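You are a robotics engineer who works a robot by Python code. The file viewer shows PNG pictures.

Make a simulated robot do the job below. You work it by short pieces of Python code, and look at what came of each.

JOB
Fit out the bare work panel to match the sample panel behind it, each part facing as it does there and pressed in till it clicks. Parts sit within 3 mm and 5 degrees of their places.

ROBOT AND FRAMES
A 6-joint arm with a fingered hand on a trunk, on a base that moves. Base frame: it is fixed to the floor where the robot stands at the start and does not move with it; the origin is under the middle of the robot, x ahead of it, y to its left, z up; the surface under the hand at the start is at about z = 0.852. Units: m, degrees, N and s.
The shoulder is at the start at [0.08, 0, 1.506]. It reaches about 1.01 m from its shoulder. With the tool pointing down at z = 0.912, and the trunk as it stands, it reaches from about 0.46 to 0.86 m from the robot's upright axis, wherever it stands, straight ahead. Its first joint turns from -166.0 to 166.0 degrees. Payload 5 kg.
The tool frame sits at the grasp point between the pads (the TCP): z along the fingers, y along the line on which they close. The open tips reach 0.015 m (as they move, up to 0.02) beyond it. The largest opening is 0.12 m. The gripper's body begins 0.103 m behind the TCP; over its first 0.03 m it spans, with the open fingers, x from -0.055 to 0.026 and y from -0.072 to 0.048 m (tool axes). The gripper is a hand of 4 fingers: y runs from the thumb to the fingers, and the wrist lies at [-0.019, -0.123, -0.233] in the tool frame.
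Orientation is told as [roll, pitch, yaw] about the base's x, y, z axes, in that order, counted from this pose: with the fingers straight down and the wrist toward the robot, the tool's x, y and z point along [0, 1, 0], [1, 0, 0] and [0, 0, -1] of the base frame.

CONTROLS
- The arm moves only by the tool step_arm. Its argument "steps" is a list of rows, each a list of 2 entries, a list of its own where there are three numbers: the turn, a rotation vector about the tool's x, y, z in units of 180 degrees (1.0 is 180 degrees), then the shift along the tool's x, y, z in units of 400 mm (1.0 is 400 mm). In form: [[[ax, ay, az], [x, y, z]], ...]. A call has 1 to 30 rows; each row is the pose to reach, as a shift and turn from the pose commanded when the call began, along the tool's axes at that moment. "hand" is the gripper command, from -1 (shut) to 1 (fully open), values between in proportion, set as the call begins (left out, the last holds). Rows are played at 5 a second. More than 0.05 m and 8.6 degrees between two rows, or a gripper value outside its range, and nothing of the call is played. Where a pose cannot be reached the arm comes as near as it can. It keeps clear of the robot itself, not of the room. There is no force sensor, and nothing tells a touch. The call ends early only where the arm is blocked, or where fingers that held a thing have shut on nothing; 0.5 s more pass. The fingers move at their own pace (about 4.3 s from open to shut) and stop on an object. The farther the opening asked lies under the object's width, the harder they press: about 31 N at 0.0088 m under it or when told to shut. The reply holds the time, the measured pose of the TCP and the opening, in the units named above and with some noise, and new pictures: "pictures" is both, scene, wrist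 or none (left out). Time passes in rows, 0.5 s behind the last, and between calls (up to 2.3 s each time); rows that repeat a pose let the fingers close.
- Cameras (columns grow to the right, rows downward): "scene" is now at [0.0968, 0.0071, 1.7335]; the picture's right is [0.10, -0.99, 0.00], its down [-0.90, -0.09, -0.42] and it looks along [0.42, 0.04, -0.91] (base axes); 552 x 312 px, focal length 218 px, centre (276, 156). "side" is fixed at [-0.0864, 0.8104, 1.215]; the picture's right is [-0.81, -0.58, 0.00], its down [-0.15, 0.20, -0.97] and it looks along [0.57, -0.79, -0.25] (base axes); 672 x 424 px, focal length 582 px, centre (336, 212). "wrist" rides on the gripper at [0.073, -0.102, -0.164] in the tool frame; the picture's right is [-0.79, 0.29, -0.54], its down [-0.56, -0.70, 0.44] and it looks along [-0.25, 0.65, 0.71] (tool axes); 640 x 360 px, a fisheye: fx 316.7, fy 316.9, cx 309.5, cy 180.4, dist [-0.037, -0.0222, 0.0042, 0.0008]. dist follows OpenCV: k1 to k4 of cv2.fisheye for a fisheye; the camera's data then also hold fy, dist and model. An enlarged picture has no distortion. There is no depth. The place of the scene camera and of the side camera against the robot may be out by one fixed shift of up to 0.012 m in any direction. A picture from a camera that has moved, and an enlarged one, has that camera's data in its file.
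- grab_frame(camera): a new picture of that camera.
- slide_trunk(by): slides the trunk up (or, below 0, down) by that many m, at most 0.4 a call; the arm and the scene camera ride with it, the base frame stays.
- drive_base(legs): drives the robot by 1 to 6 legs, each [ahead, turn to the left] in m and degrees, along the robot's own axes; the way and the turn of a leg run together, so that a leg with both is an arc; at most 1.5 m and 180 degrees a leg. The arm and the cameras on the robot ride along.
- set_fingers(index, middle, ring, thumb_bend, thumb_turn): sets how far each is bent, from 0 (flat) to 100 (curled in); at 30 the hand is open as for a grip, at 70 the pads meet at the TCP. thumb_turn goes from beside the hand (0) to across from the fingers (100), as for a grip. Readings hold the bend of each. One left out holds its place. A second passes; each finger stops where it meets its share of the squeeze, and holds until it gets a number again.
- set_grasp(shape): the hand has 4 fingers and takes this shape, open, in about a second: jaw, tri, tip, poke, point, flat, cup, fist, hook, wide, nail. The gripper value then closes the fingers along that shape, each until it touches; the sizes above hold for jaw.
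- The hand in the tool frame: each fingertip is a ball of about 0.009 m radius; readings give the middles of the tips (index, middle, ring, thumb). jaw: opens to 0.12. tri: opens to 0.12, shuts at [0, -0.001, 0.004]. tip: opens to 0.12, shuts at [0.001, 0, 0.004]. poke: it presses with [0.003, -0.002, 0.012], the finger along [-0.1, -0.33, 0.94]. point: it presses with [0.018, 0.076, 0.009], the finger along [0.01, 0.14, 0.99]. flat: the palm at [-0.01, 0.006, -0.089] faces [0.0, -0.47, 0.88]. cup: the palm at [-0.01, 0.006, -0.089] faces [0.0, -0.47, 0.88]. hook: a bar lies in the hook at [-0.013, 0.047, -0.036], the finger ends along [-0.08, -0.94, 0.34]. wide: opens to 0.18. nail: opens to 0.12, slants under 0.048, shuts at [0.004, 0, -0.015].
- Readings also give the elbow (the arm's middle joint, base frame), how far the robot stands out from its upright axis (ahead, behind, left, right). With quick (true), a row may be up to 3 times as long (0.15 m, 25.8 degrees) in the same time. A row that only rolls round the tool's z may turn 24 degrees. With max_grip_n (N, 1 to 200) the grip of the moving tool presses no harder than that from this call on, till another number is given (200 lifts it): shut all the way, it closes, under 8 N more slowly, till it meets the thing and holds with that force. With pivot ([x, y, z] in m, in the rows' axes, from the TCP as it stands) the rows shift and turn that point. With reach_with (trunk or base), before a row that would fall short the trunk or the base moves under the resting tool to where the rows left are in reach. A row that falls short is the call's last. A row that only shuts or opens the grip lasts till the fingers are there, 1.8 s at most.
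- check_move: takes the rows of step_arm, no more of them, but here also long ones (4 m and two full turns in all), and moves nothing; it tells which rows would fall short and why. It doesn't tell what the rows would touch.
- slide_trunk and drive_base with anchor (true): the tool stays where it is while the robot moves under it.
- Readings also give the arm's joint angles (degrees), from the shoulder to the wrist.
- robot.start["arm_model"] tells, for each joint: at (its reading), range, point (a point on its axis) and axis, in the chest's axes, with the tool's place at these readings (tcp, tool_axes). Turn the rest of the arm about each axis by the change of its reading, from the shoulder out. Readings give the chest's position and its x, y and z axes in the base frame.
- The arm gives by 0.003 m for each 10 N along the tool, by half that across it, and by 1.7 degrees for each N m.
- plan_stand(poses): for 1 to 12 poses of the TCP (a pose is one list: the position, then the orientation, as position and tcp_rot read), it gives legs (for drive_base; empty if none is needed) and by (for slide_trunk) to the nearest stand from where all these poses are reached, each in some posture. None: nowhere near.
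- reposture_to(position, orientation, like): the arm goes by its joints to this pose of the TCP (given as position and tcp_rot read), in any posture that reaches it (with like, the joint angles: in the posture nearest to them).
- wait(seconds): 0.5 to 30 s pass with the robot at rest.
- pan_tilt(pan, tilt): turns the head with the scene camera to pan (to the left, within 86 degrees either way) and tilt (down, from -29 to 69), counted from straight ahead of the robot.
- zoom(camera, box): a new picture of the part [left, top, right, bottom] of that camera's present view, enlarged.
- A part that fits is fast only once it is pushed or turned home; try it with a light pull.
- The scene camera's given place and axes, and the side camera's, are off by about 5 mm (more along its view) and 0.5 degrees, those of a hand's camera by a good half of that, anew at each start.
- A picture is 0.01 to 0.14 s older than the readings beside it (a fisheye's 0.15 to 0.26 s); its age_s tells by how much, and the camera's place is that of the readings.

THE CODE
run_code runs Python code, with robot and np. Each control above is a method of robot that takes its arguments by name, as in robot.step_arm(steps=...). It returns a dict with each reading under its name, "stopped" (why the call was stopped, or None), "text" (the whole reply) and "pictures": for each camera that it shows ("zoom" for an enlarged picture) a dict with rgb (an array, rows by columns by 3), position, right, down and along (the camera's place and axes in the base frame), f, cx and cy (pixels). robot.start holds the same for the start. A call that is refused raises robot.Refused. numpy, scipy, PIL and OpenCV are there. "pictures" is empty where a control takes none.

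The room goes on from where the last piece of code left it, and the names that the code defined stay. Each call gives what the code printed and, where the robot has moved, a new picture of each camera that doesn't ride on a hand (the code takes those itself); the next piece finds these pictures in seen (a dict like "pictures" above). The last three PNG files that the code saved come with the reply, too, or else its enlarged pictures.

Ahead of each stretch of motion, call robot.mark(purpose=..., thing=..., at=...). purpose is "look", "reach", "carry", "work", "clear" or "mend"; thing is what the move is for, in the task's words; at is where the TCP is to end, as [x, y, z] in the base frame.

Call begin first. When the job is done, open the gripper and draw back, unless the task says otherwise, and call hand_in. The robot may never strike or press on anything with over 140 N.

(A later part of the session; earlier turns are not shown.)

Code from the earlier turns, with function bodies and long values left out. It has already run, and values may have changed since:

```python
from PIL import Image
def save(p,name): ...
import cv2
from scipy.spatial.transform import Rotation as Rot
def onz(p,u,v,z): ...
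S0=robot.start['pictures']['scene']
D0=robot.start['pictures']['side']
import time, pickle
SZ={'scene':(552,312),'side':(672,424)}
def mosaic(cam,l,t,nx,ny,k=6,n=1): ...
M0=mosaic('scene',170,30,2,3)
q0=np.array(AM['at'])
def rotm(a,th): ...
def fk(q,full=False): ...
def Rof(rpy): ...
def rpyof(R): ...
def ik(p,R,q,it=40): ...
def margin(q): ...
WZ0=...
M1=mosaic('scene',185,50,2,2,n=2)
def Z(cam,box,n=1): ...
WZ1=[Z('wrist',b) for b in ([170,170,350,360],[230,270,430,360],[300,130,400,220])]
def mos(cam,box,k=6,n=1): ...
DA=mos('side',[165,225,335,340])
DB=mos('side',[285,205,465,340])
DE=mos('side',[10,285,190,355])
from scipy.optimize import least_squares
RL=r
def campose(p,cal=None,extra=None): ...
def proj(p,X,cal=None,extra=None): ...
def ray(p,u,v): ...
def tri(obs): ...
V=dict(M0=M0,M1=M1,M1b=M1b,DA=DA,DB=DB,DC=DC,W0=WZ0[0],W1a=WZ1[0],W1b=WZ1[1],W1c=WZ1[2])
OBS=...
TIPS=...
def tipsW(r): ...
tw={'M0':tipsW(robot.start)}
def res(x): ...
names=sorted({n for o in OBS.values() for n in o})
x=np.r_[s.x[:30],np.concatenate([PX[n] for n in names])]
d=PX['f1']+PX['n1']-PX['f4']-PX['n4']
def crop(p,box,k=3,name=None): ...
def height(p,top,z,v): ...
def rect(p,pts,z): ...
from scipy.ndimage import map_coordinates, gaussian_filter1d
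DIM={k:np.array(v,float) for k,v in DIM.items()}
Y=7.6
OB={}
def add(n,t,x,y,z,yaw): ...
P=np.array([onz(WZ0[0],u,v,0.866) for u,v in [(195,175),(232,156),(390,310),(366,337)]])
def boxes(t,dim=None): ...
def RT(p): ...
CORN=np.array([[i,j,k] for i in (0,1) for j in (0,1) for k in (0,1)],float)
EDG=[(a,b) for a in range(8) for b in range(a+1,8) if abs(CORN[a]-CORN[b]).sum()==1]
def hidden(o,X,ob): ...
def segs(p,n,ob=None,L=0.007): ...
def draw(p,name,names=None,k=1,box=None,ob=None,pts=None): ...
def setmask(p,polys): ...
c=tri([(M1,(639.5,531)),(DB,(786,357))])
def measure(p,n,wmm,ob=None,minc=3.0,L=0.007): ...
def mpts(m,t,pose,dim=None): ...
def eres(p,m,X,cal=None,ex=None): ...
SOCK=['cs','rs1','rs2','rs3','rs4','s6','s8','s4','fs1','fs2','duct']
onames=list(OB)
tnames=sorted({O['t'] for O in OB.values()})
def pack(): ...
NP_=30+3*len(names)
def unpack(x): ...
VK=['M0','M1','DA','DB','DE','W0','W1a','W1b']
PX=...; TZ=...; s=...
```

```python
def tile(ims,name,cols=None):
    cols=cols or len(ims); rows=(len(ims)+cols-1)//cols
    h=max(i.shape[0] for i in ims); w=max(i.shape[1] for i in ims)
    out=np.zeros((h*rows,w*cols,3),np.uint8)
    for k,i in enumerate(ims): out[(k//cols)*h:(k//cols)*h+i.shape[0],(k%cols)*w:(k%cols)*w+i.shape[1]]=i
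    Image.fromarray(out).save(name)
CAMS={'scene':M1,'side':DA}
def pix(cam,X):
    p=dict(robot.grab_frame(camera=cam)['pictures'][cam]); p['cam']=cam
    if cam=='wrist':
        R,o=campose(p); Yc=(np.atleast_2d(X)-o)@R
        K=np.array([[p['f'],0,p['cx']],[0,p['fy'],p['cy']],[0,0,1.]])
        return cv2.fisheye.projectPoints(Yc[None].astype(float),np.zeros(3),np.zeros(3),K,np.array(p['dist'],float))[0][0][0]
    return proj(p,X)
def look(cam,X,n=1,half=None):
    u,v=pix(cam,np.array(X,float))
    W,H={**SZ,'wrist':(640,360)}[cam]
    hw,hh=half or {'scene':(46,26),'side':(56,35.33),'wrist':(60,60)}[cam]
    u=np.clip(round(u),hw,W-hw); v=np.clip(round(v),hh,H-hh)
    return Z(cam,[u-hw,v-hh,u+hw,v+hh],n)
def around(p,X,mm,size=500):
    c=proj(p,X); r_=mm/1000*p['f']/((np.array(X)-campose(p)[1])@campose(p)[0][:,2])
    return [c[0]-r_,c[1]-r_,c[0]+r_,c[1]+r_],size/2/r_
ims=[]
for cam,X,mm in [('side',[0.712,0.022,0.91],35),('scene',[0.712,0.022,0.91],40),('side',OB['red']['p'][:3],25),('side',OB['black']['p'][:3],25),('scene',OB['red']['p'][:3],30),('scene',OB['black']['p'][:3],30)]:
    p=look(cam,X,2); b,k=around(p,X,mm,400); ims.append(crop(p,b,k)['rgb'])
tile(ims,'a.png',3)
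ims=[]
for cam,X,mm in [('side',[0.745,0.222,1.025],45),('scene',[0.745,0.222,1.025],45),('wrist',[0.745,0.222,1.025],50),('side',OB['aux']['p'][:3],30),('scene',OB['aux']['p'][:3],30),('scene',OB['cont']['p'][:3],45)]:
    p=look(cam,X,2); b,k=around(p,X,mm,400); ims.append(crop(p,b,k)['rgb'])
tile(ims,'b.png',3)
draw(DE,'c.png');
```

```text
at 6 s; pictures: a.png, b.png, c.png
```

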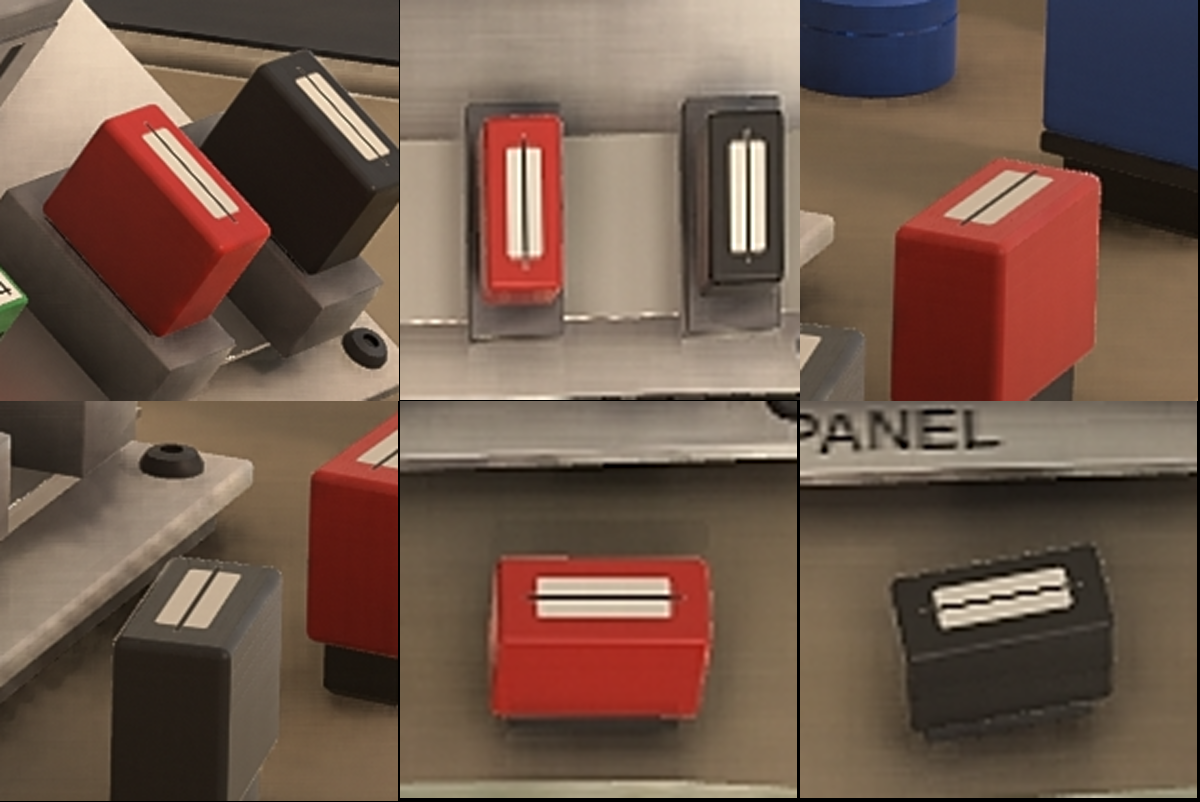

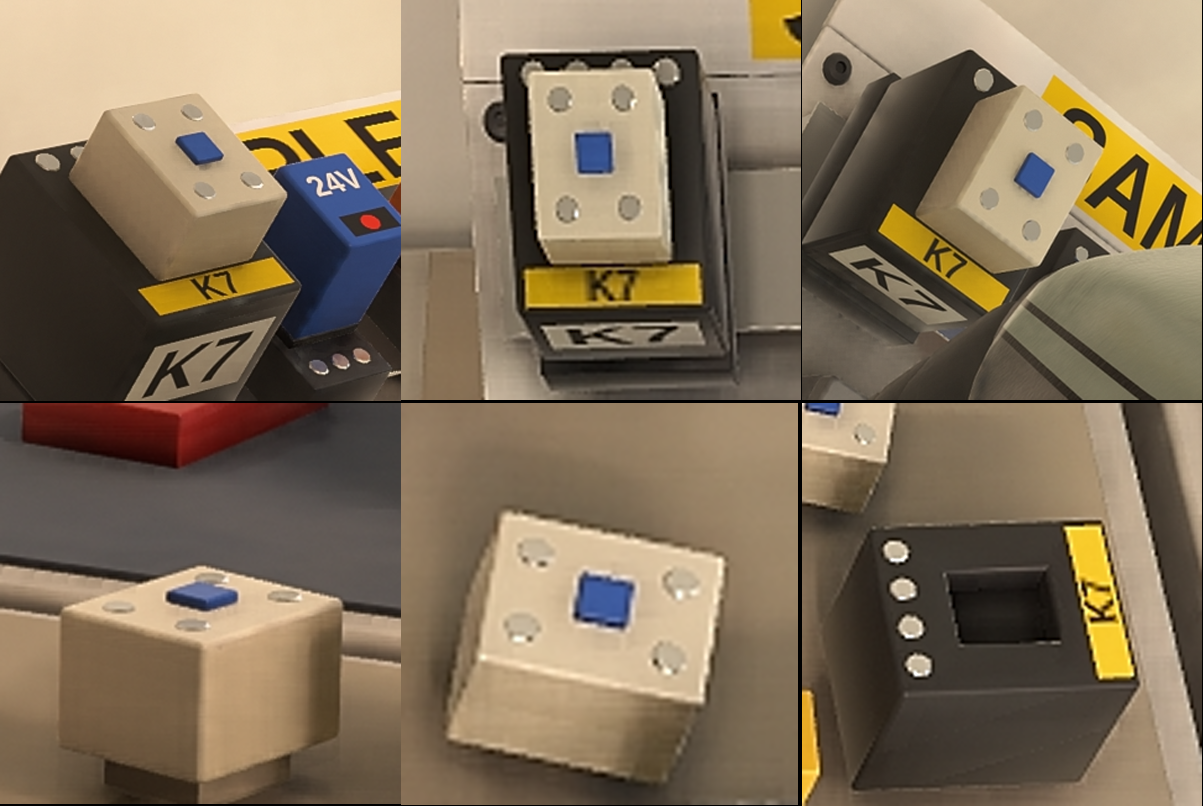

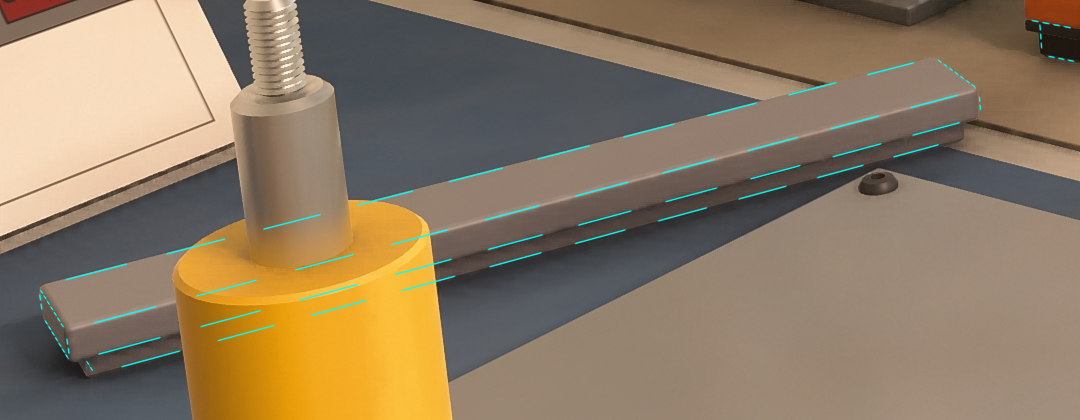

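```python
TGT=dict(cover='duct',orange='rs2',white='rs3',blue='rs1',yellow='rs4',p8='s8',p6='s6',p4='s4',red='fs1',black='fs2',cont='cs',aux='cs')
BH=dict(relay=0.035,p4=0.0185,p6=0.0185,p8=0.0185,fuse=0.023,cont=0.044,aux=0.065,cover=0.008)
CH=np.array([-0.18,0.001,0])
def solve(p,yaw,ch,base=CH):
    pc=np.array(p)-base-[0,0,ch]; rad=np.degrees(np.arctan2(pc[1],pc[0]-0.08))
    pn=pc.copy(); pn[:2]=[0.08,0]+0.52*np.array([np.cos(np.radians(rad)),np.sin(np.radians(rad))])
    q,ok=ik(pn,Rof([0,0,rad]),q0)
    for y in np.linspace(rad,yaw,7)[1:]: q,ok=ik(pn,Rof([0,0,y]),q)
    q,ok=ik(pc,Rof([0,0,yaw]),q,25)
    return q,ok and margin(q)>2 and q[3]>15
chs=np.arange(1.22,1.561,0.02); print(chs)
wrap=lambda a:(a+180)%360-180
for n,t in TGT.items():
    O=OB[n]; S=OB[t]
    for pl in (7.5,97.5,-82.5):
        for fl in ((0,180) if O['t'] in('fuse','aux','cover') else (0,)):
            pk=wrap(pl+O['p'][5]+fl-7.5)
            if abs(pk)>150: continue
            a=''.join('o' if solve(O['p'][:3]-[0,0,0.002],pk,c)[1] else '.' for c in chs)
            b=''.join('o' if solve(S['p'][:3]+[0,0,BH[O['t']]+0.025],pl,c)[1] and solve(S['p'][:3]+[0,0,BH[O['t']]-0.012],pl,c)[1] else '.' for c in chs)
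            print('%7s pick %6.1f %s  place %6.1f %s'%(n,pk,a,pl,b))
print('board',onz(WZ0[0],362,157,0.852),onz(WZ0[0],3,0,0.852),'plate',onz(WZ0[0],319,330,0.86),onz(WZ0[0],0,250,0.86))
D0['cam']='side'; S0['cam']='scene'
print('col top',tri([(D0,(55,285)),(S0,(151,138))]))
print('sample plugs',[tri([(M0,a),(M1,b)]) for a,b in [((434,493),(366,108)),((518,491),(449,105)),((597,489),(529,103)),((672,479),(604,97))]])
```

```text
[1.22 1.24 1.26 1.28 1.3  1.32 1.34 1.36 1.38 1.4  1.42 1.44 1.46 1.48 1.5  1.52 1.54 1.56]
  cover pick  -15.3 oooo..............  place    7.5 oooooooooooooooooo
  cover pick   74.7 ..................  place   97.5 ........oooooooooo
  cover pick -105.3 ..................  place   97.5 ........oooooooooo
  cover pick -105.3 ..................  place  -82.5 ..........oooooooo
  cover pick   74.7 ..................  place  -82.5 ..........oooooooo
 orange pick   11.3 oooooooooooooooo..  place    7.5 oooooooooooooooooo
 orange pick  101.3 ..................  place   97.5 .....ooooooooo....
 orange pick  -78.7 ..................  place  -82.5 ........oooooooo..
  white pick  146.4 ..................  place    7.5 oooooooooooooooooo
  white pick -123.6 ..................  place   97.5 ......ooooooo.....
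  white pick   56.4 ooooooooooooo.....  place  -82.5 ........ooooooooo.
   blue pick   -6.6 .ooooooooooooooooo  place    7.5 oooooooooooooooooo
   blue pick   83.4 ............oooooo  place   97.5 ....oooooooooo....
   blue pick  -96.6 ..........oooooooo  place  -82.5 .........oooooo...
 yellow pick  -86.8 ......oooooooooooo  place    7.5 oooooooooooooooooo
 yellow pick    3.2 .ooooooooooooooooo  place   97.5 ......ooooo.......
     p8 pick  -90.2 ..................  place   97.5 .........ooooooooo
     p8 pick   89.8 o.................  place  -82.5 ..............oooo
     p6 pick   23.3 oooooooooooo......  place    7.5 ..oooooooooooooooo
     p6 pick  113.3 ..................  place   97.5 ........oooooooooo
     p6 pick  -66.7 ooooooooo.........  place  -82.5 ..............oooo
     p4 pick  101.5 ooooooooooooooo...  place    7.5 ..oooooooooooooooo
     p4 pick   11.5 oooooooooooooooooo  place  -82.5 .............ooooo
    red pick  -84.5 ..........oooooooo  place    7.5 ..oooooooooooooooo
    red pick   95.5 ............oooooo  place    7.5 ..oooooooooooooooo
    red pick    5.5 .ooooooooooooooooo  place   97.5 ............oooooo
    red pick    5.5 .ooooooooooooooooo  place  -82.5 ............oooooo
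  black pick  -72.9 ..........oooooooo  place    7.5 ..oooooooooooooooo
  black pick  107.1 .............ooooo  place    7.5 ..oooooooooooooooo
  black pick   17.1 .ooooooooooooooooo  place   97.5 .............ooooo
  black pick   17.1 .ooooooooooooooooo  place  -82.5 ..........oooooooo
   cont pick   97.0 ............ooo...  place    7.5 oooooooooooooooooo
   cont pick    7.0 oooooooooooooooooo  place  -82.5 .........ooooo....
    aux pick   80.5 .....oooooooo.....  place    7.5 oooooooooooooooooo
    aux pick  -99.5 ....oooooooooooooo  place    7.5 oooooooooooooooooo
    aux pick   -9.5 oooooooooooooooooo  place   97.5 ....oooooooooooo..
    aux pick   -9.5 oooooooooooooooooo  place  -82.5 ..........ooooo...
board [0.7377 0.3994 0.852 ] [0.701  0.6963 0.852 ] plate [0.5833 0.3286 0.86  ] [0.5554 0.5304 0.86  ]
col top [0.4668 0.5268 0.9926]
sample plugs [array([0.6747, 0.2153, 0.9142]), array([0.68  , 0.1524, 0.9175]), array([0.6866, 0.0931, 0.9185]), array([0.7078, 0.038 , 0.9095])]
at 6 s; pictures: none, as the robot has not moved
```

```python
PLAN=[('cover',-15.3,7.5),('p8',-90.2,97.5),('p8',89.8,-82.5),('white',56.4,-82.5),('white',-123.6,97.5),('yellow',-86.8,7.5),('orange',11.3,7.5),('blue',-6.6,7.5),('cont',7.0,-82.5),('cont',97,7.5),('aux',80.5,7.5),('aux',-99.5,7.5),('black',-72.9,7.5),('red',-84.5,7.5),('p4',101.5,7.5),('p6',23.3,7.5)]
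chs=np.arange(1.34,1.561,0.02); print(chs)
for bx in (-0.11,-0.09,-0.07):
    print(bx); B=np.array([bx,0,0])
    for n,pk,pl in PLAN:
        O=OB[n]; S=OB[TGT[n]]
        a=''.join('o' if solve(O['p'][:3]-[0,0,0.002],pk,c,B)[1] and solve(O['p'][:3]+[0,0,0.05],pk,c,B)[1] else '.' for c in chs)
        b=''.join('o' if solve(S['p'][:3]+[0,0,BH[O['t']]+0.03],pl,c,B)[1] and solve(S['p'][:3]+[0,0,BH[O['t']]-0.012],pl,c,B)[1] else '.' for c in chs)
        print('%7s pick %6.1f %s  place %6.1f %s'%(n,pk,a,pl,b))
```

```text
[1.34 1.36 1.38 1.4  1.42 1.44 1.46 1.48 1.5  1.52 1.54 1.56]
-0.11
  cover pick  -15.3 ooooo.......  place    7.5 oooooooooooo
     p8 pick  -90.2 .oo.........  place   97.5 .....ooooooo
     p8 pick   89.8 oooooo......  place  -82.5 ..........oo
  white pick   56.4 oooooooooooo  place  -82.5 .....ooooooo
  white pick -123.6 ............  place   97.5 ....oooooooo
 yellow pick  -86.8 ...ooooooooo  place    7.5 oooooooooooo
 orange pick   11.3 oooooooooooo  place    7.5 oooooooooooo
   blue pick   -6.6 oooooooooooo  place    7.5 oooooooooooo
   cont pick    7.0 oooooooooooo  place  -82.5 ........oooo
   cont pick   97.0 ...........o  place    7.5 oooooooooooo
    aux pick   80.5 ......oooooo  place    7.5 oooooooooooo
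    aux pick  -99.5 ...ooooooooo  place    7.5 oooooooooooo
  black pick  -72.9 ........oooo  place    7.5 oooooooooooo
    red pick  -84.5 ........oooo  place    7.5 oooooooooooo
     p4 pick  101.5 oooooooooooo  place    7.5 oooooooooooo
     p6 pick   23.3 ooooooooooo.  place    7.5 oooooooooooo
-0.09
  cover pick  -15.3 ooooooo.....  place    7.5 oooooooooooo
     p8 pick  -90.2 ..ooo.......  place   97.5 ......oooooo
     p8 pick   89.8 oooooooo....  place  -82.5 ...........o
  white pick   56.4 oooooooooooo  place  -82.5 ......oooooo
  white pick -123.6 ............  place   97.5 .....ooooooo
 yellow pick  -86.8 ....oooooooo  place    7.5 oooooooooooo
 orange pick   11.3 oooooooooooo  place    7.5 oooooooooooo
   blue pick   -6.6 oooooooooooo  place    7.5 oooooooooooo
   cont pick    7.0 oooooooooooo  place  -82.5 ........oooo
   cont pick   97.0 ............  place    7.5 oooooooooooo
    aux pick   80.5 .......ooooo  place    7.5 oooooooooooo
    aux pick  -99.5 ....oooooooo  place    7.5 oooooooooooo
  black pick  -72.9 ........oooo  place    7.5 oooooooooooo
    red pick  -84.5 ........oooo  place    7.5 oooooooooooo
     p4 pick  101.5 oooooooooooo  place    7.5 oooooooooooo
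     p6 pick   23.3 oooooooooooo  place    7.5 oooooooooooo
-0.07
  cover pick  -15.3 oooooooo....  place    7.5 oooooooooooo
     p8 pick  -90.2 ....ooo.....  place   97.5 ......oooooo
     p8 pick   89.8 ooooooooo...  place  -82.5 ...........o
  white pick   56.4 oooooooooooo  place  -82.5 .......ooooo
  white pick -123.6 ............  place   97.5 ......oooooo
 yellow pick  -86.8 ....oooooooo  place    7.5 oooooooooooo
 orange pick   11.3 oooooooooooo  place    7.5 oooooooooooo
   blue pick   -6.6 oooooooooooo  place    7.5 oooooooooooo
   cont pick    7.0 oooooooooooo  place  -82.5 .........ooo
   cont pick   97.0 ............  place    7.5 oooooooooooo
    aux pick   80.5 ........oooo  place    7.5 oooooooooooo
    aux pick  -99.5 ....oooooooo  place    7.5 oooooooooooo
  black pick  -72.9 .........ooo  place    7.5 oooooooooooo
    red pick  -84.5 .........ooo  place    7.5 oooooooooooo
     p4 pick  101.5 oooooooooooo  place    7.5 oooooooooooo
     p6 pick   23.3 oooooooooooo  place    7.5 oooooooooooo
at 6 s; pictures: none, as the robot has not moved
```

```python
from scipy.spatial.transform import Slerp
def Tof(p,yaw):
    T=np.eye(4); T[:3,:3]=Rof([0,0,yaw]) if np.isscalar(yaw) else Rof(yaw); T[:3,3]=p; return T
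def Tread(r): return Tof(r['position'],r['tcp_rot'])
def Tfk(r):
    C=np.eye(4); C[:3,:3]=np.array(r['chest axes']).T; C[:3,3]=r['chest position']; return C@fk(np.array(r['joint angles']))
CMD=Tof([0.4868,0.2558,1.0327],0.0); CY=np.zeros(3)
LOG=[]
def show(r):
    print('t',r['t'],'stop',r['stopped'],'pos',r['position'],r['tcp_rot'],'d(mm)',((np.array(r['position'])-CMD[:3,3])*1000).round(1),'fk d',((Tfk(r)[:3,3]-CMD[:3,3])*1000).round(1),'gap',r['finger_gap'],'chest',r['chest position'][2])
    print('   q',r['joint angles'],'bend',r['bend'],'tips',r['fingertips'])
    ex=[l for l in r['text'].split('\n') if l.split(':')[0] not in r]
    if ex: print('   !!',ex)
def plan(wps,blend=0.03,v=0.04,w=8.2,acc=0.34):
    # wps: list of (pos, yaw or rpy); returns list of (pos,rpy), one per row
    P=[np.r_[CMD[:3,3],CY]]+[np.r_[p,([0,0,y] if np.isscalar(y) else y)] for p,y in wps]
    P=np.array(P,float); D=[P[0]]
    for i in range(1,len(P)):
        if i<len(P)-1:
            l0=np.linalg.norm((P[i]-P[i-1])[:3])+1e-9; l1=np.linalg.norm((P[i+1]-P[i])[:3])+1e-9
            a=P[i]+(P[i-1]-P[i])*min(0.5,blend/l0); b=P[i]+(P[i+1]-P[i])*min(0.5,blend/l1)
            D+=list(np.linspace(D[-1],a,40)[1:]); D+=[(1-t)**2*a+2*t*(1-t)*P[i]+t*t*b for t in np.linspace(0,1,30)[1:]]
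        else: D+=list(np.linspace(D[-1],P[i],40)[1:])
    D=np.array(D); d=np.diff(D,axis=0)
    S=np.r_[0,np.cumsum(np.maximum(np.linalg.norm(d[:,:3],axis=1)/v,np.linalg.norm(d[:,3:],axis=1)/w)+1e-9)]
    for N in range(1,200):
        k=np.arange(N); vv=np.minimum(1,acc*(np.minimum(k,N-1-k)+1))
        if vv.sum()>=S[-1]: break
    ss=np.cumsum(vv)/vv.sum()*S[-1]
    return np.array([np.interp(ss,S,D[:,j]) for j in range(6)]).T
def rows(Q):
    out=[]
    for q in Q:
        d=np.linalg.inv(CMD)@Tof(q[:3],q[3:])
        out.append([(Rot.from_matrix(d[:3,:3]).as_rotvec()/np.pi).tolist(),(d[:3,3]/0.4).tolist()])
    return out
def play(Q,gap=None,quiet=False,**kw):
    global CMD,CY,RL
    Q=np.array(Q)
    if gap is not None: kw['hand']=float(np.clip(gap/0.06-1,-1,1))
    for i in range(0,len(Q),30):
        q=Q[i:i+30]
        r=robot.step_arm(steps=rows(q),**kw); kw.pop('hand',None)
        CMD=Tof(q[-1,:3],q[-1,3:]); CY=q[-1,3:].copy(); RL=r; LOG.append((CMD.copy(),r))
        if r['stopped']: show(r); print(r['text']); raise RuntimeError('stopped')
    if not quiet: show(r)
    return r
def check(Q):
    Q=np.array(Q); idx=np.unique(np.linspace(0,len(Q)-1,min(30,len(Q))).round().astype(int))
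    c=robot.check_move(steps=rows(Q[idx])); print('check:',len(Q),'rows;',c['text']); return c
def hold(n,**kw): return play([np.r_[CMD[:3,3],CY]]*n,**kw)
def tcp_for(c,yaw,off):  # tool point off lies at c
    return np.array(c)-Rof([0,0,yaw])@np.array(off)
O=OB['cont']['p']; g=tcp_for([O[0],O[1],0.935],7.0,[-0.001,0,0])
Q=plan([([g[0]+0.005,g[1]+0.03,0.985],7.0),(g,7.0)],blend=0.08)
c=check(Q); print({k:v for k,v in c.items() if k!='text'})
```

```text
check: 15 rows; every row is in reach
fingertips at the last pose, as now bent (base frame): [[0.474, -0.217, 0.931], [0.478, -0.238, 0.93], [0.48, -0.26, 0.935], [0.338, -0.241, 0.933]]
{'stopped': None, 'every row is in reach': '', 'fingertips at the last pose, as now bent (base frame)': [[0.474, -0.217, 0.931], [0.478, -0.238, 0.93], [0.48, -0.26, 0.935], [0.338, -0.241, 0.933]], 'pictures': {}}
at 6 s; pictures: scene, side
```

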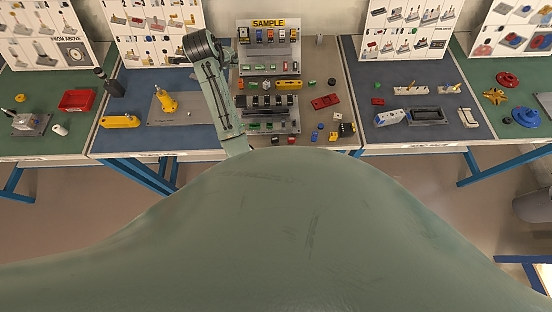

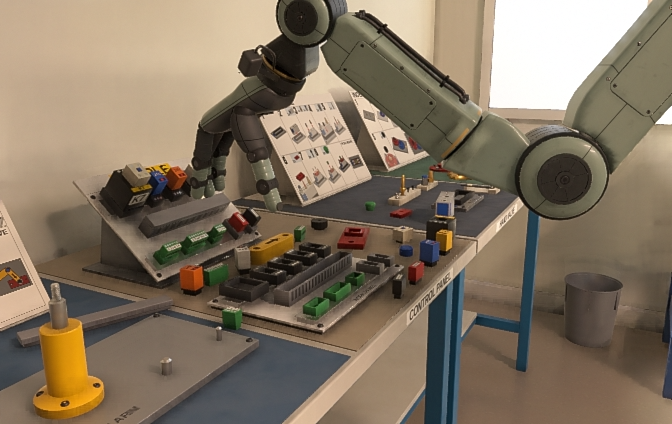

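```python
robot.mark(purpose='reach',thing='contactor K7',at=[float(g[0]),float(g[1]),0.897])
r=robot.set_grasp(shape='tri'); show(r)
r=play(Q,gap=0.062)
def views(X,cams=('scene','side','wrist'),n=1): return [look(c,X,n) for c in cams]
def panel(vs,X,mm,name='a.png',names=None,ob=None,pts=None,size=520,lines=True):
    ims=[]
    for p in vs:
        b,k=around(p,X,mm,size); ims.append(draw(p,None,names=names,k=k,box=b,ob=ob,pts=pts) if lines else crop(p,b,k)['rgb'])
    if name: tile(ims,name)
    return ims
X=g+[0,0,0.0]; vs=views(X); A1=(r,vs)
panel(vs,X,70,pts=[(t,0.009) for t in tipsW(r)],names=['cont','aux','yellow'])
save(robot.grab_frame(camera='wrist')['pictures']['wrist'],'b.png')
```

```text
t 6.5 stop None pos [0.4865, 0.2561, 1.0321] [0.0, 0.0, -0.1] d(mm) [-0.3  0.3 -0.6] fk d [ 0.  -0.3 -1.1] gap 0.1185 chest 1.4196
   q [-26.9, 29.0, 0.0, 99.7, -15.9, -94.7, 20.8] bend [31.0, 30.0, 92.0, 30.0, 97.0] tips [[0.0111, 0.0689, 0.0043], [-0.0113, 0.0684, 0.005], [-0.0325, -0.0072, -0.0609], [-0.0003, -0.0701, 0.0021]]
t 10.0 stop None pos [0.4084, -0.2328, 0.934] [0.3, -0.1, 7.1] d(mm) [ 0.8 -0.7 -1. ] fk d [ 0.3 -1.  -1.5] gap 0.0622 chest 1.4196
   q [34.7, 16.7, 0.0, 101.3, 23.8, -88.8, -35.8] bend [49.0, 49.0, 95.0, 49.0, 100.0] tips [[0.0113, 0.0401, 0.0051], [-0.0114, 0.0404, 0.0043], [-0.033, -0.0082, -0.0649], [0.0003, -0.0406, 0.0039]]
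at 10 s; pictures: scene, side, a.png, b.png
```

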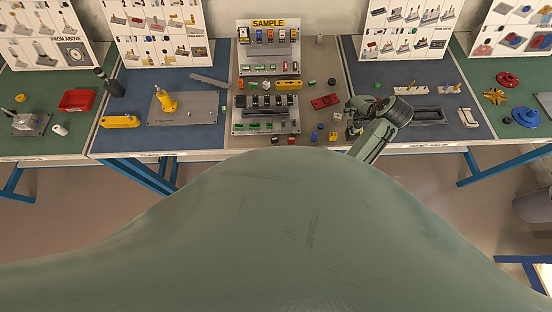

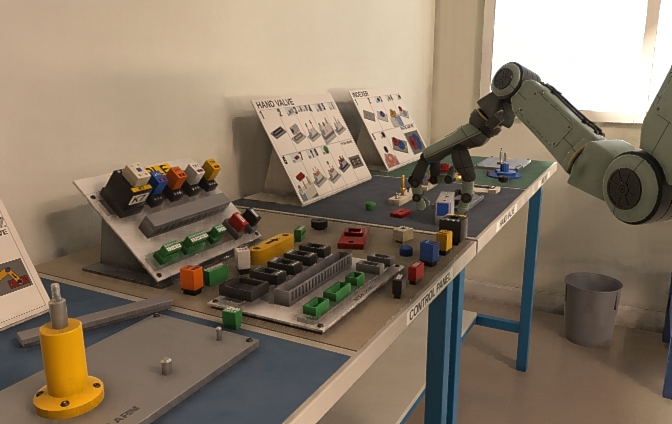

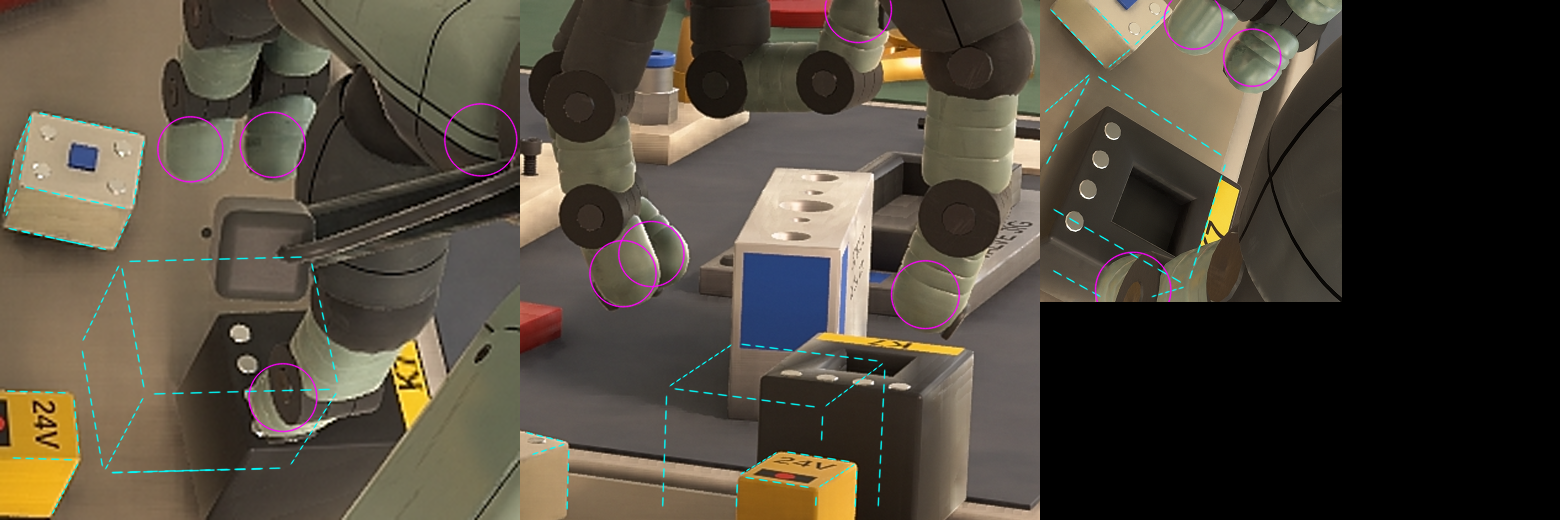

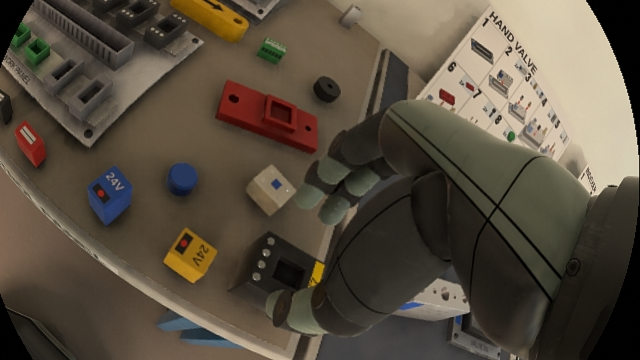

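```python
def fit(n,vs,free=(0,1,5),ws=(2.5,1.5,0.9),ob=None,prior=None,verbose=True,L=0.006):
    ob=ob or OB; O=ob[n]; sc=np.array([1,1,1,1000,1000,1000.]); free=list(free); p0=O['p'].copy()
    pr=np.array(prior if prior is not None else [0.01,0.01,0.01,10,10,10.])
    for w in ws:
        ms=[(p,m) for p in vs for m in [measure(p,n,w,ob,L=L)] if len(m)]
        def f(x):
            po=O['p'].copy(); po[free]=x*sc[free]
            return np.concatenate([eres(p,m,mpts(m,O['t'],po))*p.get('w',1) for p,m in ms]+[((po-p0)/pr)[free]])
        s_=least_squares(f,O['p'][free]/sc[free],x_scale=0.001,loss='cauchy',f_scale=1.0 if w<1.2 else 2.0)
        O['p'][free]=s_.x*sc[free]
    if verbose:
        sd=np.sqrt(np.diag(np.linalg.inv(s_.jac.T@s_.jac)))*1000
        print(n,O['p'].round(4),'n',[(p['cam'],len(m)) for p,m in ms],'med',np.median(abs(s_.fun)).round(2),'sd',sd.round(2),'chg',((O['p']-p0)*[1000,1000,1000,1,1,1]).round(1))
    return O['p']
def unpanel(vs,X,mm,i,uv,size=520):
    b,k=around(vs[i],X,mm,size); return (max(int(b[0]),0)+(uv[0]%size)/k, max(int(b[1]),0)+uv[1]/k)
c1=tri([(vs[0],unpanel(vs,X,70,0,(240,333))),(vs[1],unpanel(vs,X,70,1,(791,374)))]); print(c1,c1-PX['c1'])
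cont0=OB['cont']['p'].copy()
OB['cont']['p'][:2]+=(c1-PX['c1'])[:2]
X=OB['cont']['p'][:3]-[0,0,0.015]; vs=views(X); vs[2]['w']=0.5
fit('cont',vs,ws=(3,2,1.2,0.9))
panel(vs,X,55,pts=[(t,0.009) for t in tipsW(r)],names=['cont','aux','yellow'])
M2=mos('scene',[185,60,350,150]); draw(M2,'b.png',k=1.3);
```

```text
[ 0.4052 -0.2361  0.9029] [-0.0153 -0.0259  0.0003]
cont [ 0.3932 -0.2599  0.903   0.      0.     97.6226] n [('scene', 51), ('side', 69), ('wrist', 17)] med 0.57 sd [0.06 0.1  0.15] chg [ 0.8 -1.   0.   0.   0.   0.6]
at 10 s; pictures: a.png, b.png
```

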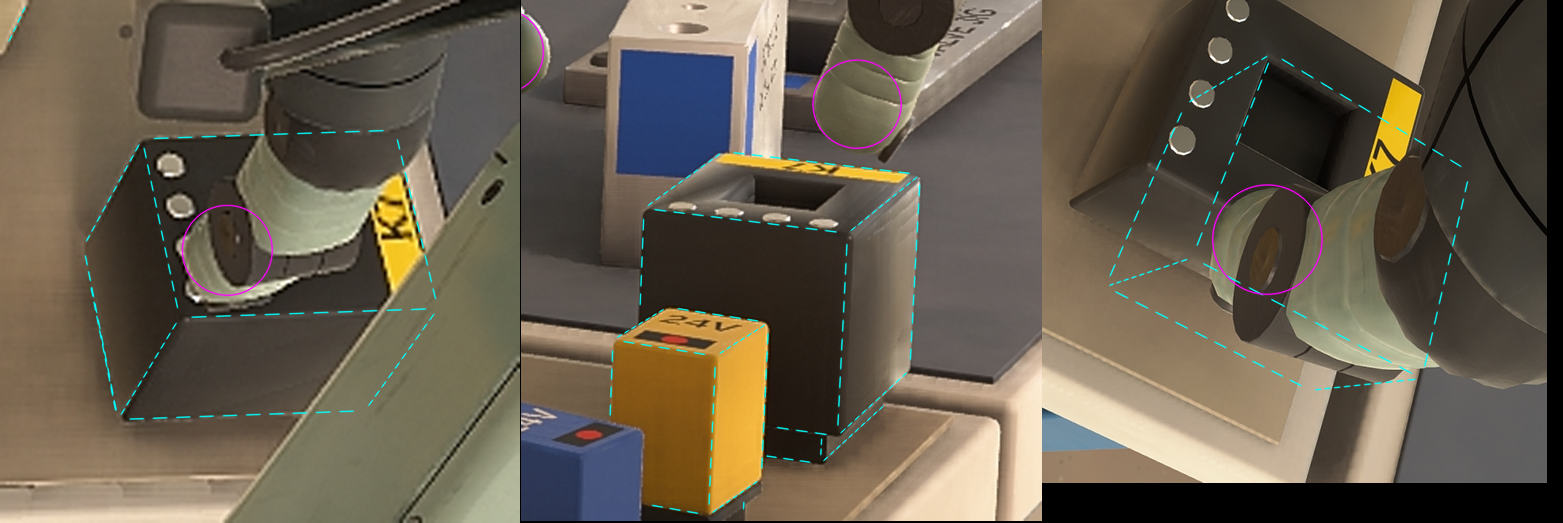

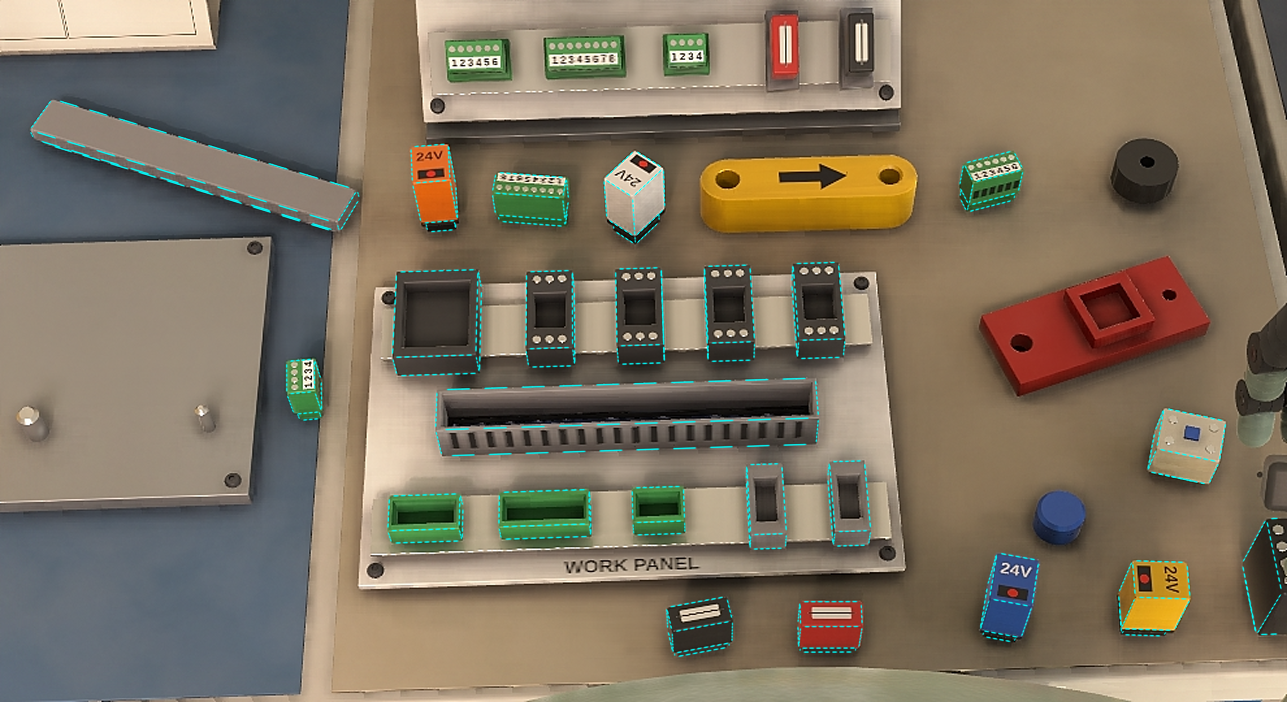

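```python
print([(p['cam'],p['age_s']) for p in vs])
r=robot.wait(seconds=0.5); show(r)
X=OB['cont']['p'][:3]-[0,0,0.015]; vs=views(X); vs[2]['w']=0.5
print([(p['cam'],p['age_s']) for p in vs])
panel(vs,X,55,pts=[(t,0.009) for t in tipsW(r)],names=['cont','aux','yellow']);
```

```text
[('scene', 0.022), ('side', 0.029), ('wrist', 0.189)]
t 10.5 stop None pos [0.4085, -0.2324, 0.9342] [0.2, -0.1, 7.0] d(mm) [ 0.9 -0.3 -0.8] fk d [ 1.1 -0.6 -0.8] gap 0.0622 chest 1.4196
   q [34.6, 16.7, 0.0, 101.4, 23.7, -88.7, -35.7] bend [49.0, 49.0, 95.0, 49.0, 100.0] tips [[0.0113, 0.0401, 0.0051], [-0.0114, 0.0404, 0.0043], [-0.033, -0.0082, -0.0649], [0.0003, -0.0406, 0.0039]]
[('scene', 0.031), ('side', 0.038), ('wrist', 0.198)]
at 11 s; pictures: scene, side, a.png
```

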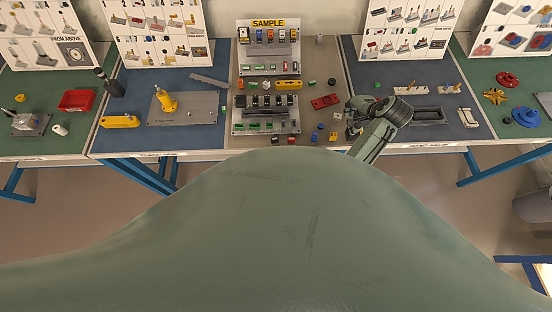

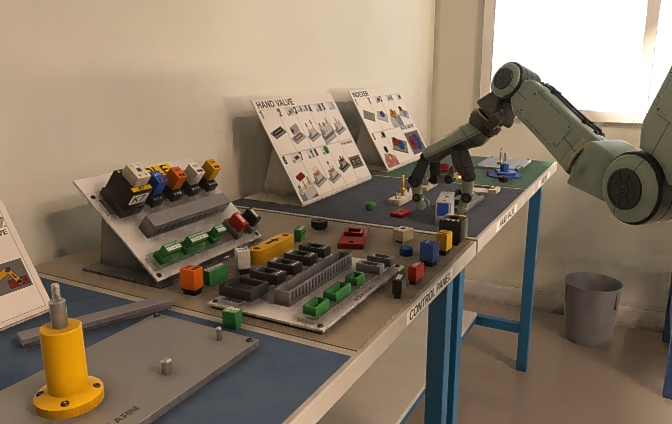

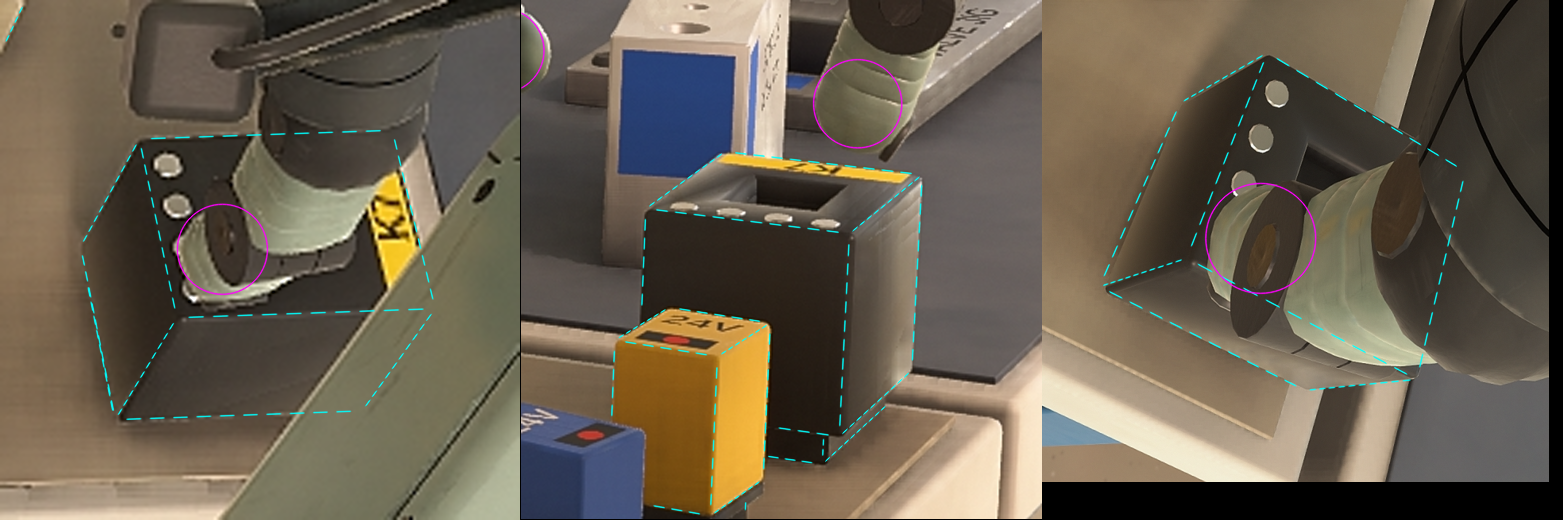

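```python
fit('cont',vs,ws=(1.5,0.9))
O=OB['cont']['p']; yw=O[5]-90
g=np.array([O[0]-0.0005,O[1]+0.0003,0.894])
robot.mark(purpose='reach',thing='contactor K7',at=g.tolist())
Q=plan([([g[0],g[1],0.928],yw),(g,yw)],blend=0.012,v=0.022); print(Q)
r=play(Q)
X=OB['cont']['p'][:3]-[0,0,0.015]; vs=views(X); vs[2]['w']=0.5
fit('cont',vs,ws=(1.5,0.9))
panel(vs,X,55,pts=[(t,0.009) for t in tipsW(r)],names=['cont','aux','yellow']);
```

```text
cont [ 0.3933 -0.2601  0.903   0.      0.     97.6533] n [('scene', 48), ('side', 70), ('wrist', 49)] med 0.53 sd [0.06 0.09 0.13] chg [ 0.1 -0.2  0.   0.   0.   0. ]
[[ 0.4044 -0.2381  0.9335  0.      0.      7.1424]
 [ 0.3979 -0.2502  0.9304  0.      0.      7.4271]
 [ 0.3928 -0.2598  0.9151  0.      0.      7.6533]
 [ 0.3928 -0.2598  0.901   0.      0.      7.6533]
 [ 0.3928 -0.2598  0.894   0.      0.      7.6533]]
t 11.9 stop None pos [0.3938, -0.2608, 0.8939] [0.2, 0.0, 7.5] d(mm) [ 1.  -1.  -0.1] fk d [ 1.2 -0.5 -1.2] gap 0.0622 chest 1.4196
   q [38.4, 15.7, 0.0, 95.6, 25.9, -84.3, -42.2] bend [49.0, 49.0, 95.0, 49.0, 100.0] tips [[0.0113, 0.0401, 0.0051], [-0.0114, 0.0404, 0.0043], [-0.033, -0.0082, -0.0649], [0.0003, -0.0406, 0.0039]]
cont [ 0.3933 -0.2602  0.903   0.      0.     97.6459] n [('scene', 51), ('side', 70), ('wrist', 39)] med 0.71 sd [0.07 0.1  0.15] chg [-0.  -0.2  0.   0.   0.  -0. ]
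at 12 s; pictures: scene, side, a.png
```

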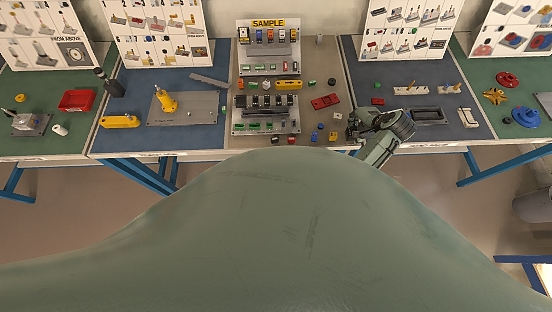

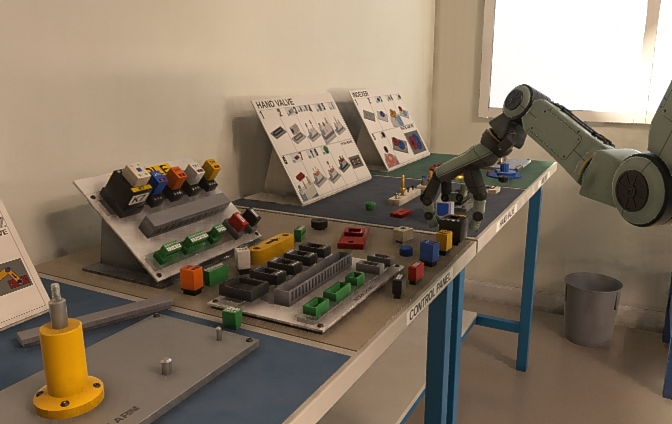

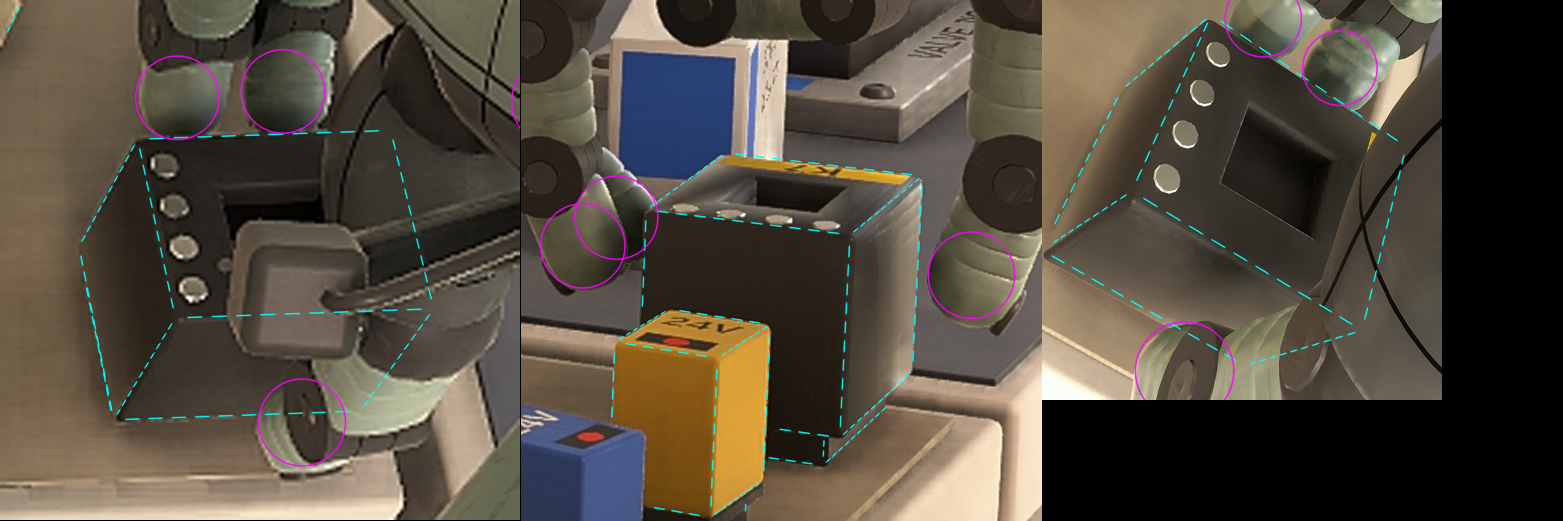

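```python
r=hold(1,gap=0.030)
X=OB['cont']['p'][:3]-[0,0,0.015]; vs=views(X); vs[2]['w']=0.5
fit('cont',vs,free=range(6))
panel(vs,X,55,pts=[(t,0.009) for t in tipsW(r)],names=['cont','aux','yellow']);
def Tp(p):
    T=np.eye(4); T[:3,:3],T[:3,3]=RT(p); return T
def pT(T): return np.r_[T[:3,3],Rot.from_matrix(T[:3,:3]).as_euler('xyz',degrees=True)]
def goal(n,dz=0.0):
    S=OB[TGT[n]]['p']; return np.array([S[0],S[1],S[2]+BH[OB[n]['t']]+dz,0,0,7.5])
def cmd_for(pose):
    T=Tp(pose)@np.linalg.inv(HELD); return T[:3,3].copy(),rpyof(T[:3,:3])
HELD=np.linalg.inv(CMD)@Tp(OB['cont']['p'])
e,ey=cmd_for(goal('cont',0.013)); print(e,ey)
p=CMD[:3,3]
Q=plan([(p+[0,0,0.075],CY),([e[0],e[1],0.969],ey[2]),(e,ey[2])],blend=0.03); check(Q);
```

```text
t 13.4 stop None pos [0.394, -0.2605, 0.8936] [0.2, -0.1, 7.5] d(mm) [ 1.2 -0.7 -0.4] fk d [ 0.1  0.4 -1.4] gap 0.0353 chest 1.4203
   q [38.4, 15.6, 0.0, 95.6, 25.9, -84.2, -42.2] bend [57.0, 57.0, 99.0, 57.0, 100.0] tips [[0.011, 0.0284, 0.0053], [-0.012, 0.028, 0.0035], [-0.0323, -0.0085, -0.0733], [0.0004, -0.0293, 0.0032]]
cont [ 0.3934 -0.2606  0.903   0.613  -0.7021 98.3678] n [('scene', 56), ('side', 69), ('wrist', 44)] med 0.6 sd [0.12 0.13 0.09 0.18 0.16 0.2 ] chg [ 0.1 -0.3  0.   0.6 -0.7  0.7]
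[0.5169 0.2176 0.9329] [ -0.6944  -0.6217 -83.2145]
check: 17 rows; every row is in reach
fingertips at the last pose, as now bent (base frame): [[0.531, 0.19, 0.928], [0.508, 0.188, 0.929], [0.483, 0.221, 1.006], [0.513, 0.246, 0.93]]
at 13 s; pictures: scene, side, a.png
```

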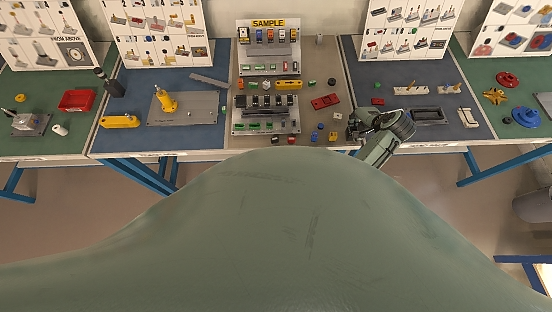

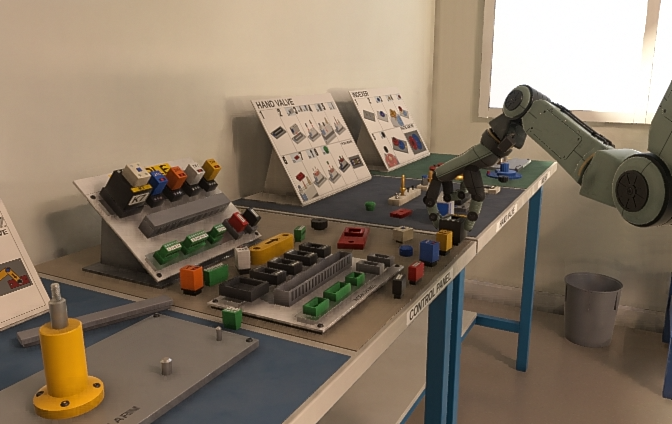

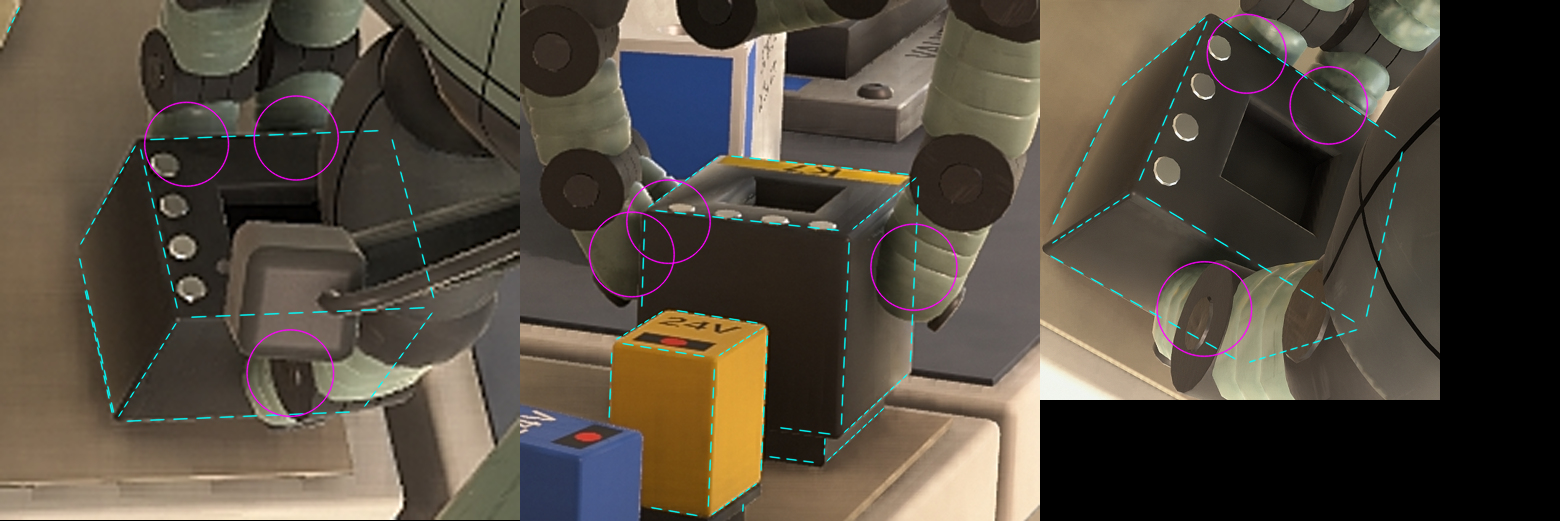

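```python
robot.mark(purpose='carry',thing='contactor K7',at=(e-[0,0,0.013]).tolist())
r=play(Q)
def held(n,mm=55,cams=('scene','side','wrist'),ws=(2.5,1.5,0.9),init=True,name='a.png',upd=True):
    global vs,HELD
    if init: OB[n]['p']=pT(CMD@HELD)
    X=OB[n]['p'][:3]-[0,0,DIM[OB[n]['t']][2]*0.0006]; vs=views(X,cams)
    for p in vs:
        if p['cam']=='wrist': p['w']=0.4
    fit(n,vs,free=range(6),ws=ws,prior=[0.01,0.01,0.01,3,3,5])
    d=OB[n]['p']-goal(n); d[5]=wrap(d[5]); dd=DIM[OB[n]['t']]; ft=(Tp(OB[n]['p'])@[0,0,-(dd[2]+dd[5])/1000,1])[:2]-goal(n)[:2]
    print('  vs goal: top',(d[:3]*1000).round(1),'ang',d[3:].round(1),'foot xy',(ft*1000).round(1))
    if upd: HELD=np.linalg.inv(CMD)@Tp(OB[n]['p'])
    panel(vs,X,mm,names=[n,TGT[n]],name=name)
held('cont')
```

```text
t 17.4 stop None pos [0.5169, 0.218, 0.933] [0.0, 0.3, -83.1] d(mm) [-0.   0.4  0.1] fk d [-0.9  0.9 -0.3] gap 0.037 chest 1.4203
   q [-29.9, 48.7, 0.0, 45.4, -35.0, -107.0, 106.4] bend [57.0, 57.0, 100.0, 56.0, 100.0] tips [[0.012, 0.0277, 0.0051], [-0.0105, 0.0273, 0.0052], [-0.0331, -0.0049, -0.078], [0.0011, -0.0301, 0.0033]]
cont [ 0.5177  0.2184  0.9427  1.1363 -0.1997  7.7793] n [('scene', 47), ('side', 75), ('wrist', 45)] med 0.54 sd [0.13 0.1  0.07 0.19 0.26 0.23] chg [1.5 1.4 0.8 0.5 0.5 0.3]
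  vs goal: top [ 1.4  1.3 13.8] ang [ 1.1 -0.2  0.3] foot xy [1.4 2.3]
at 17 s; pictures: scene, side, a.png
```

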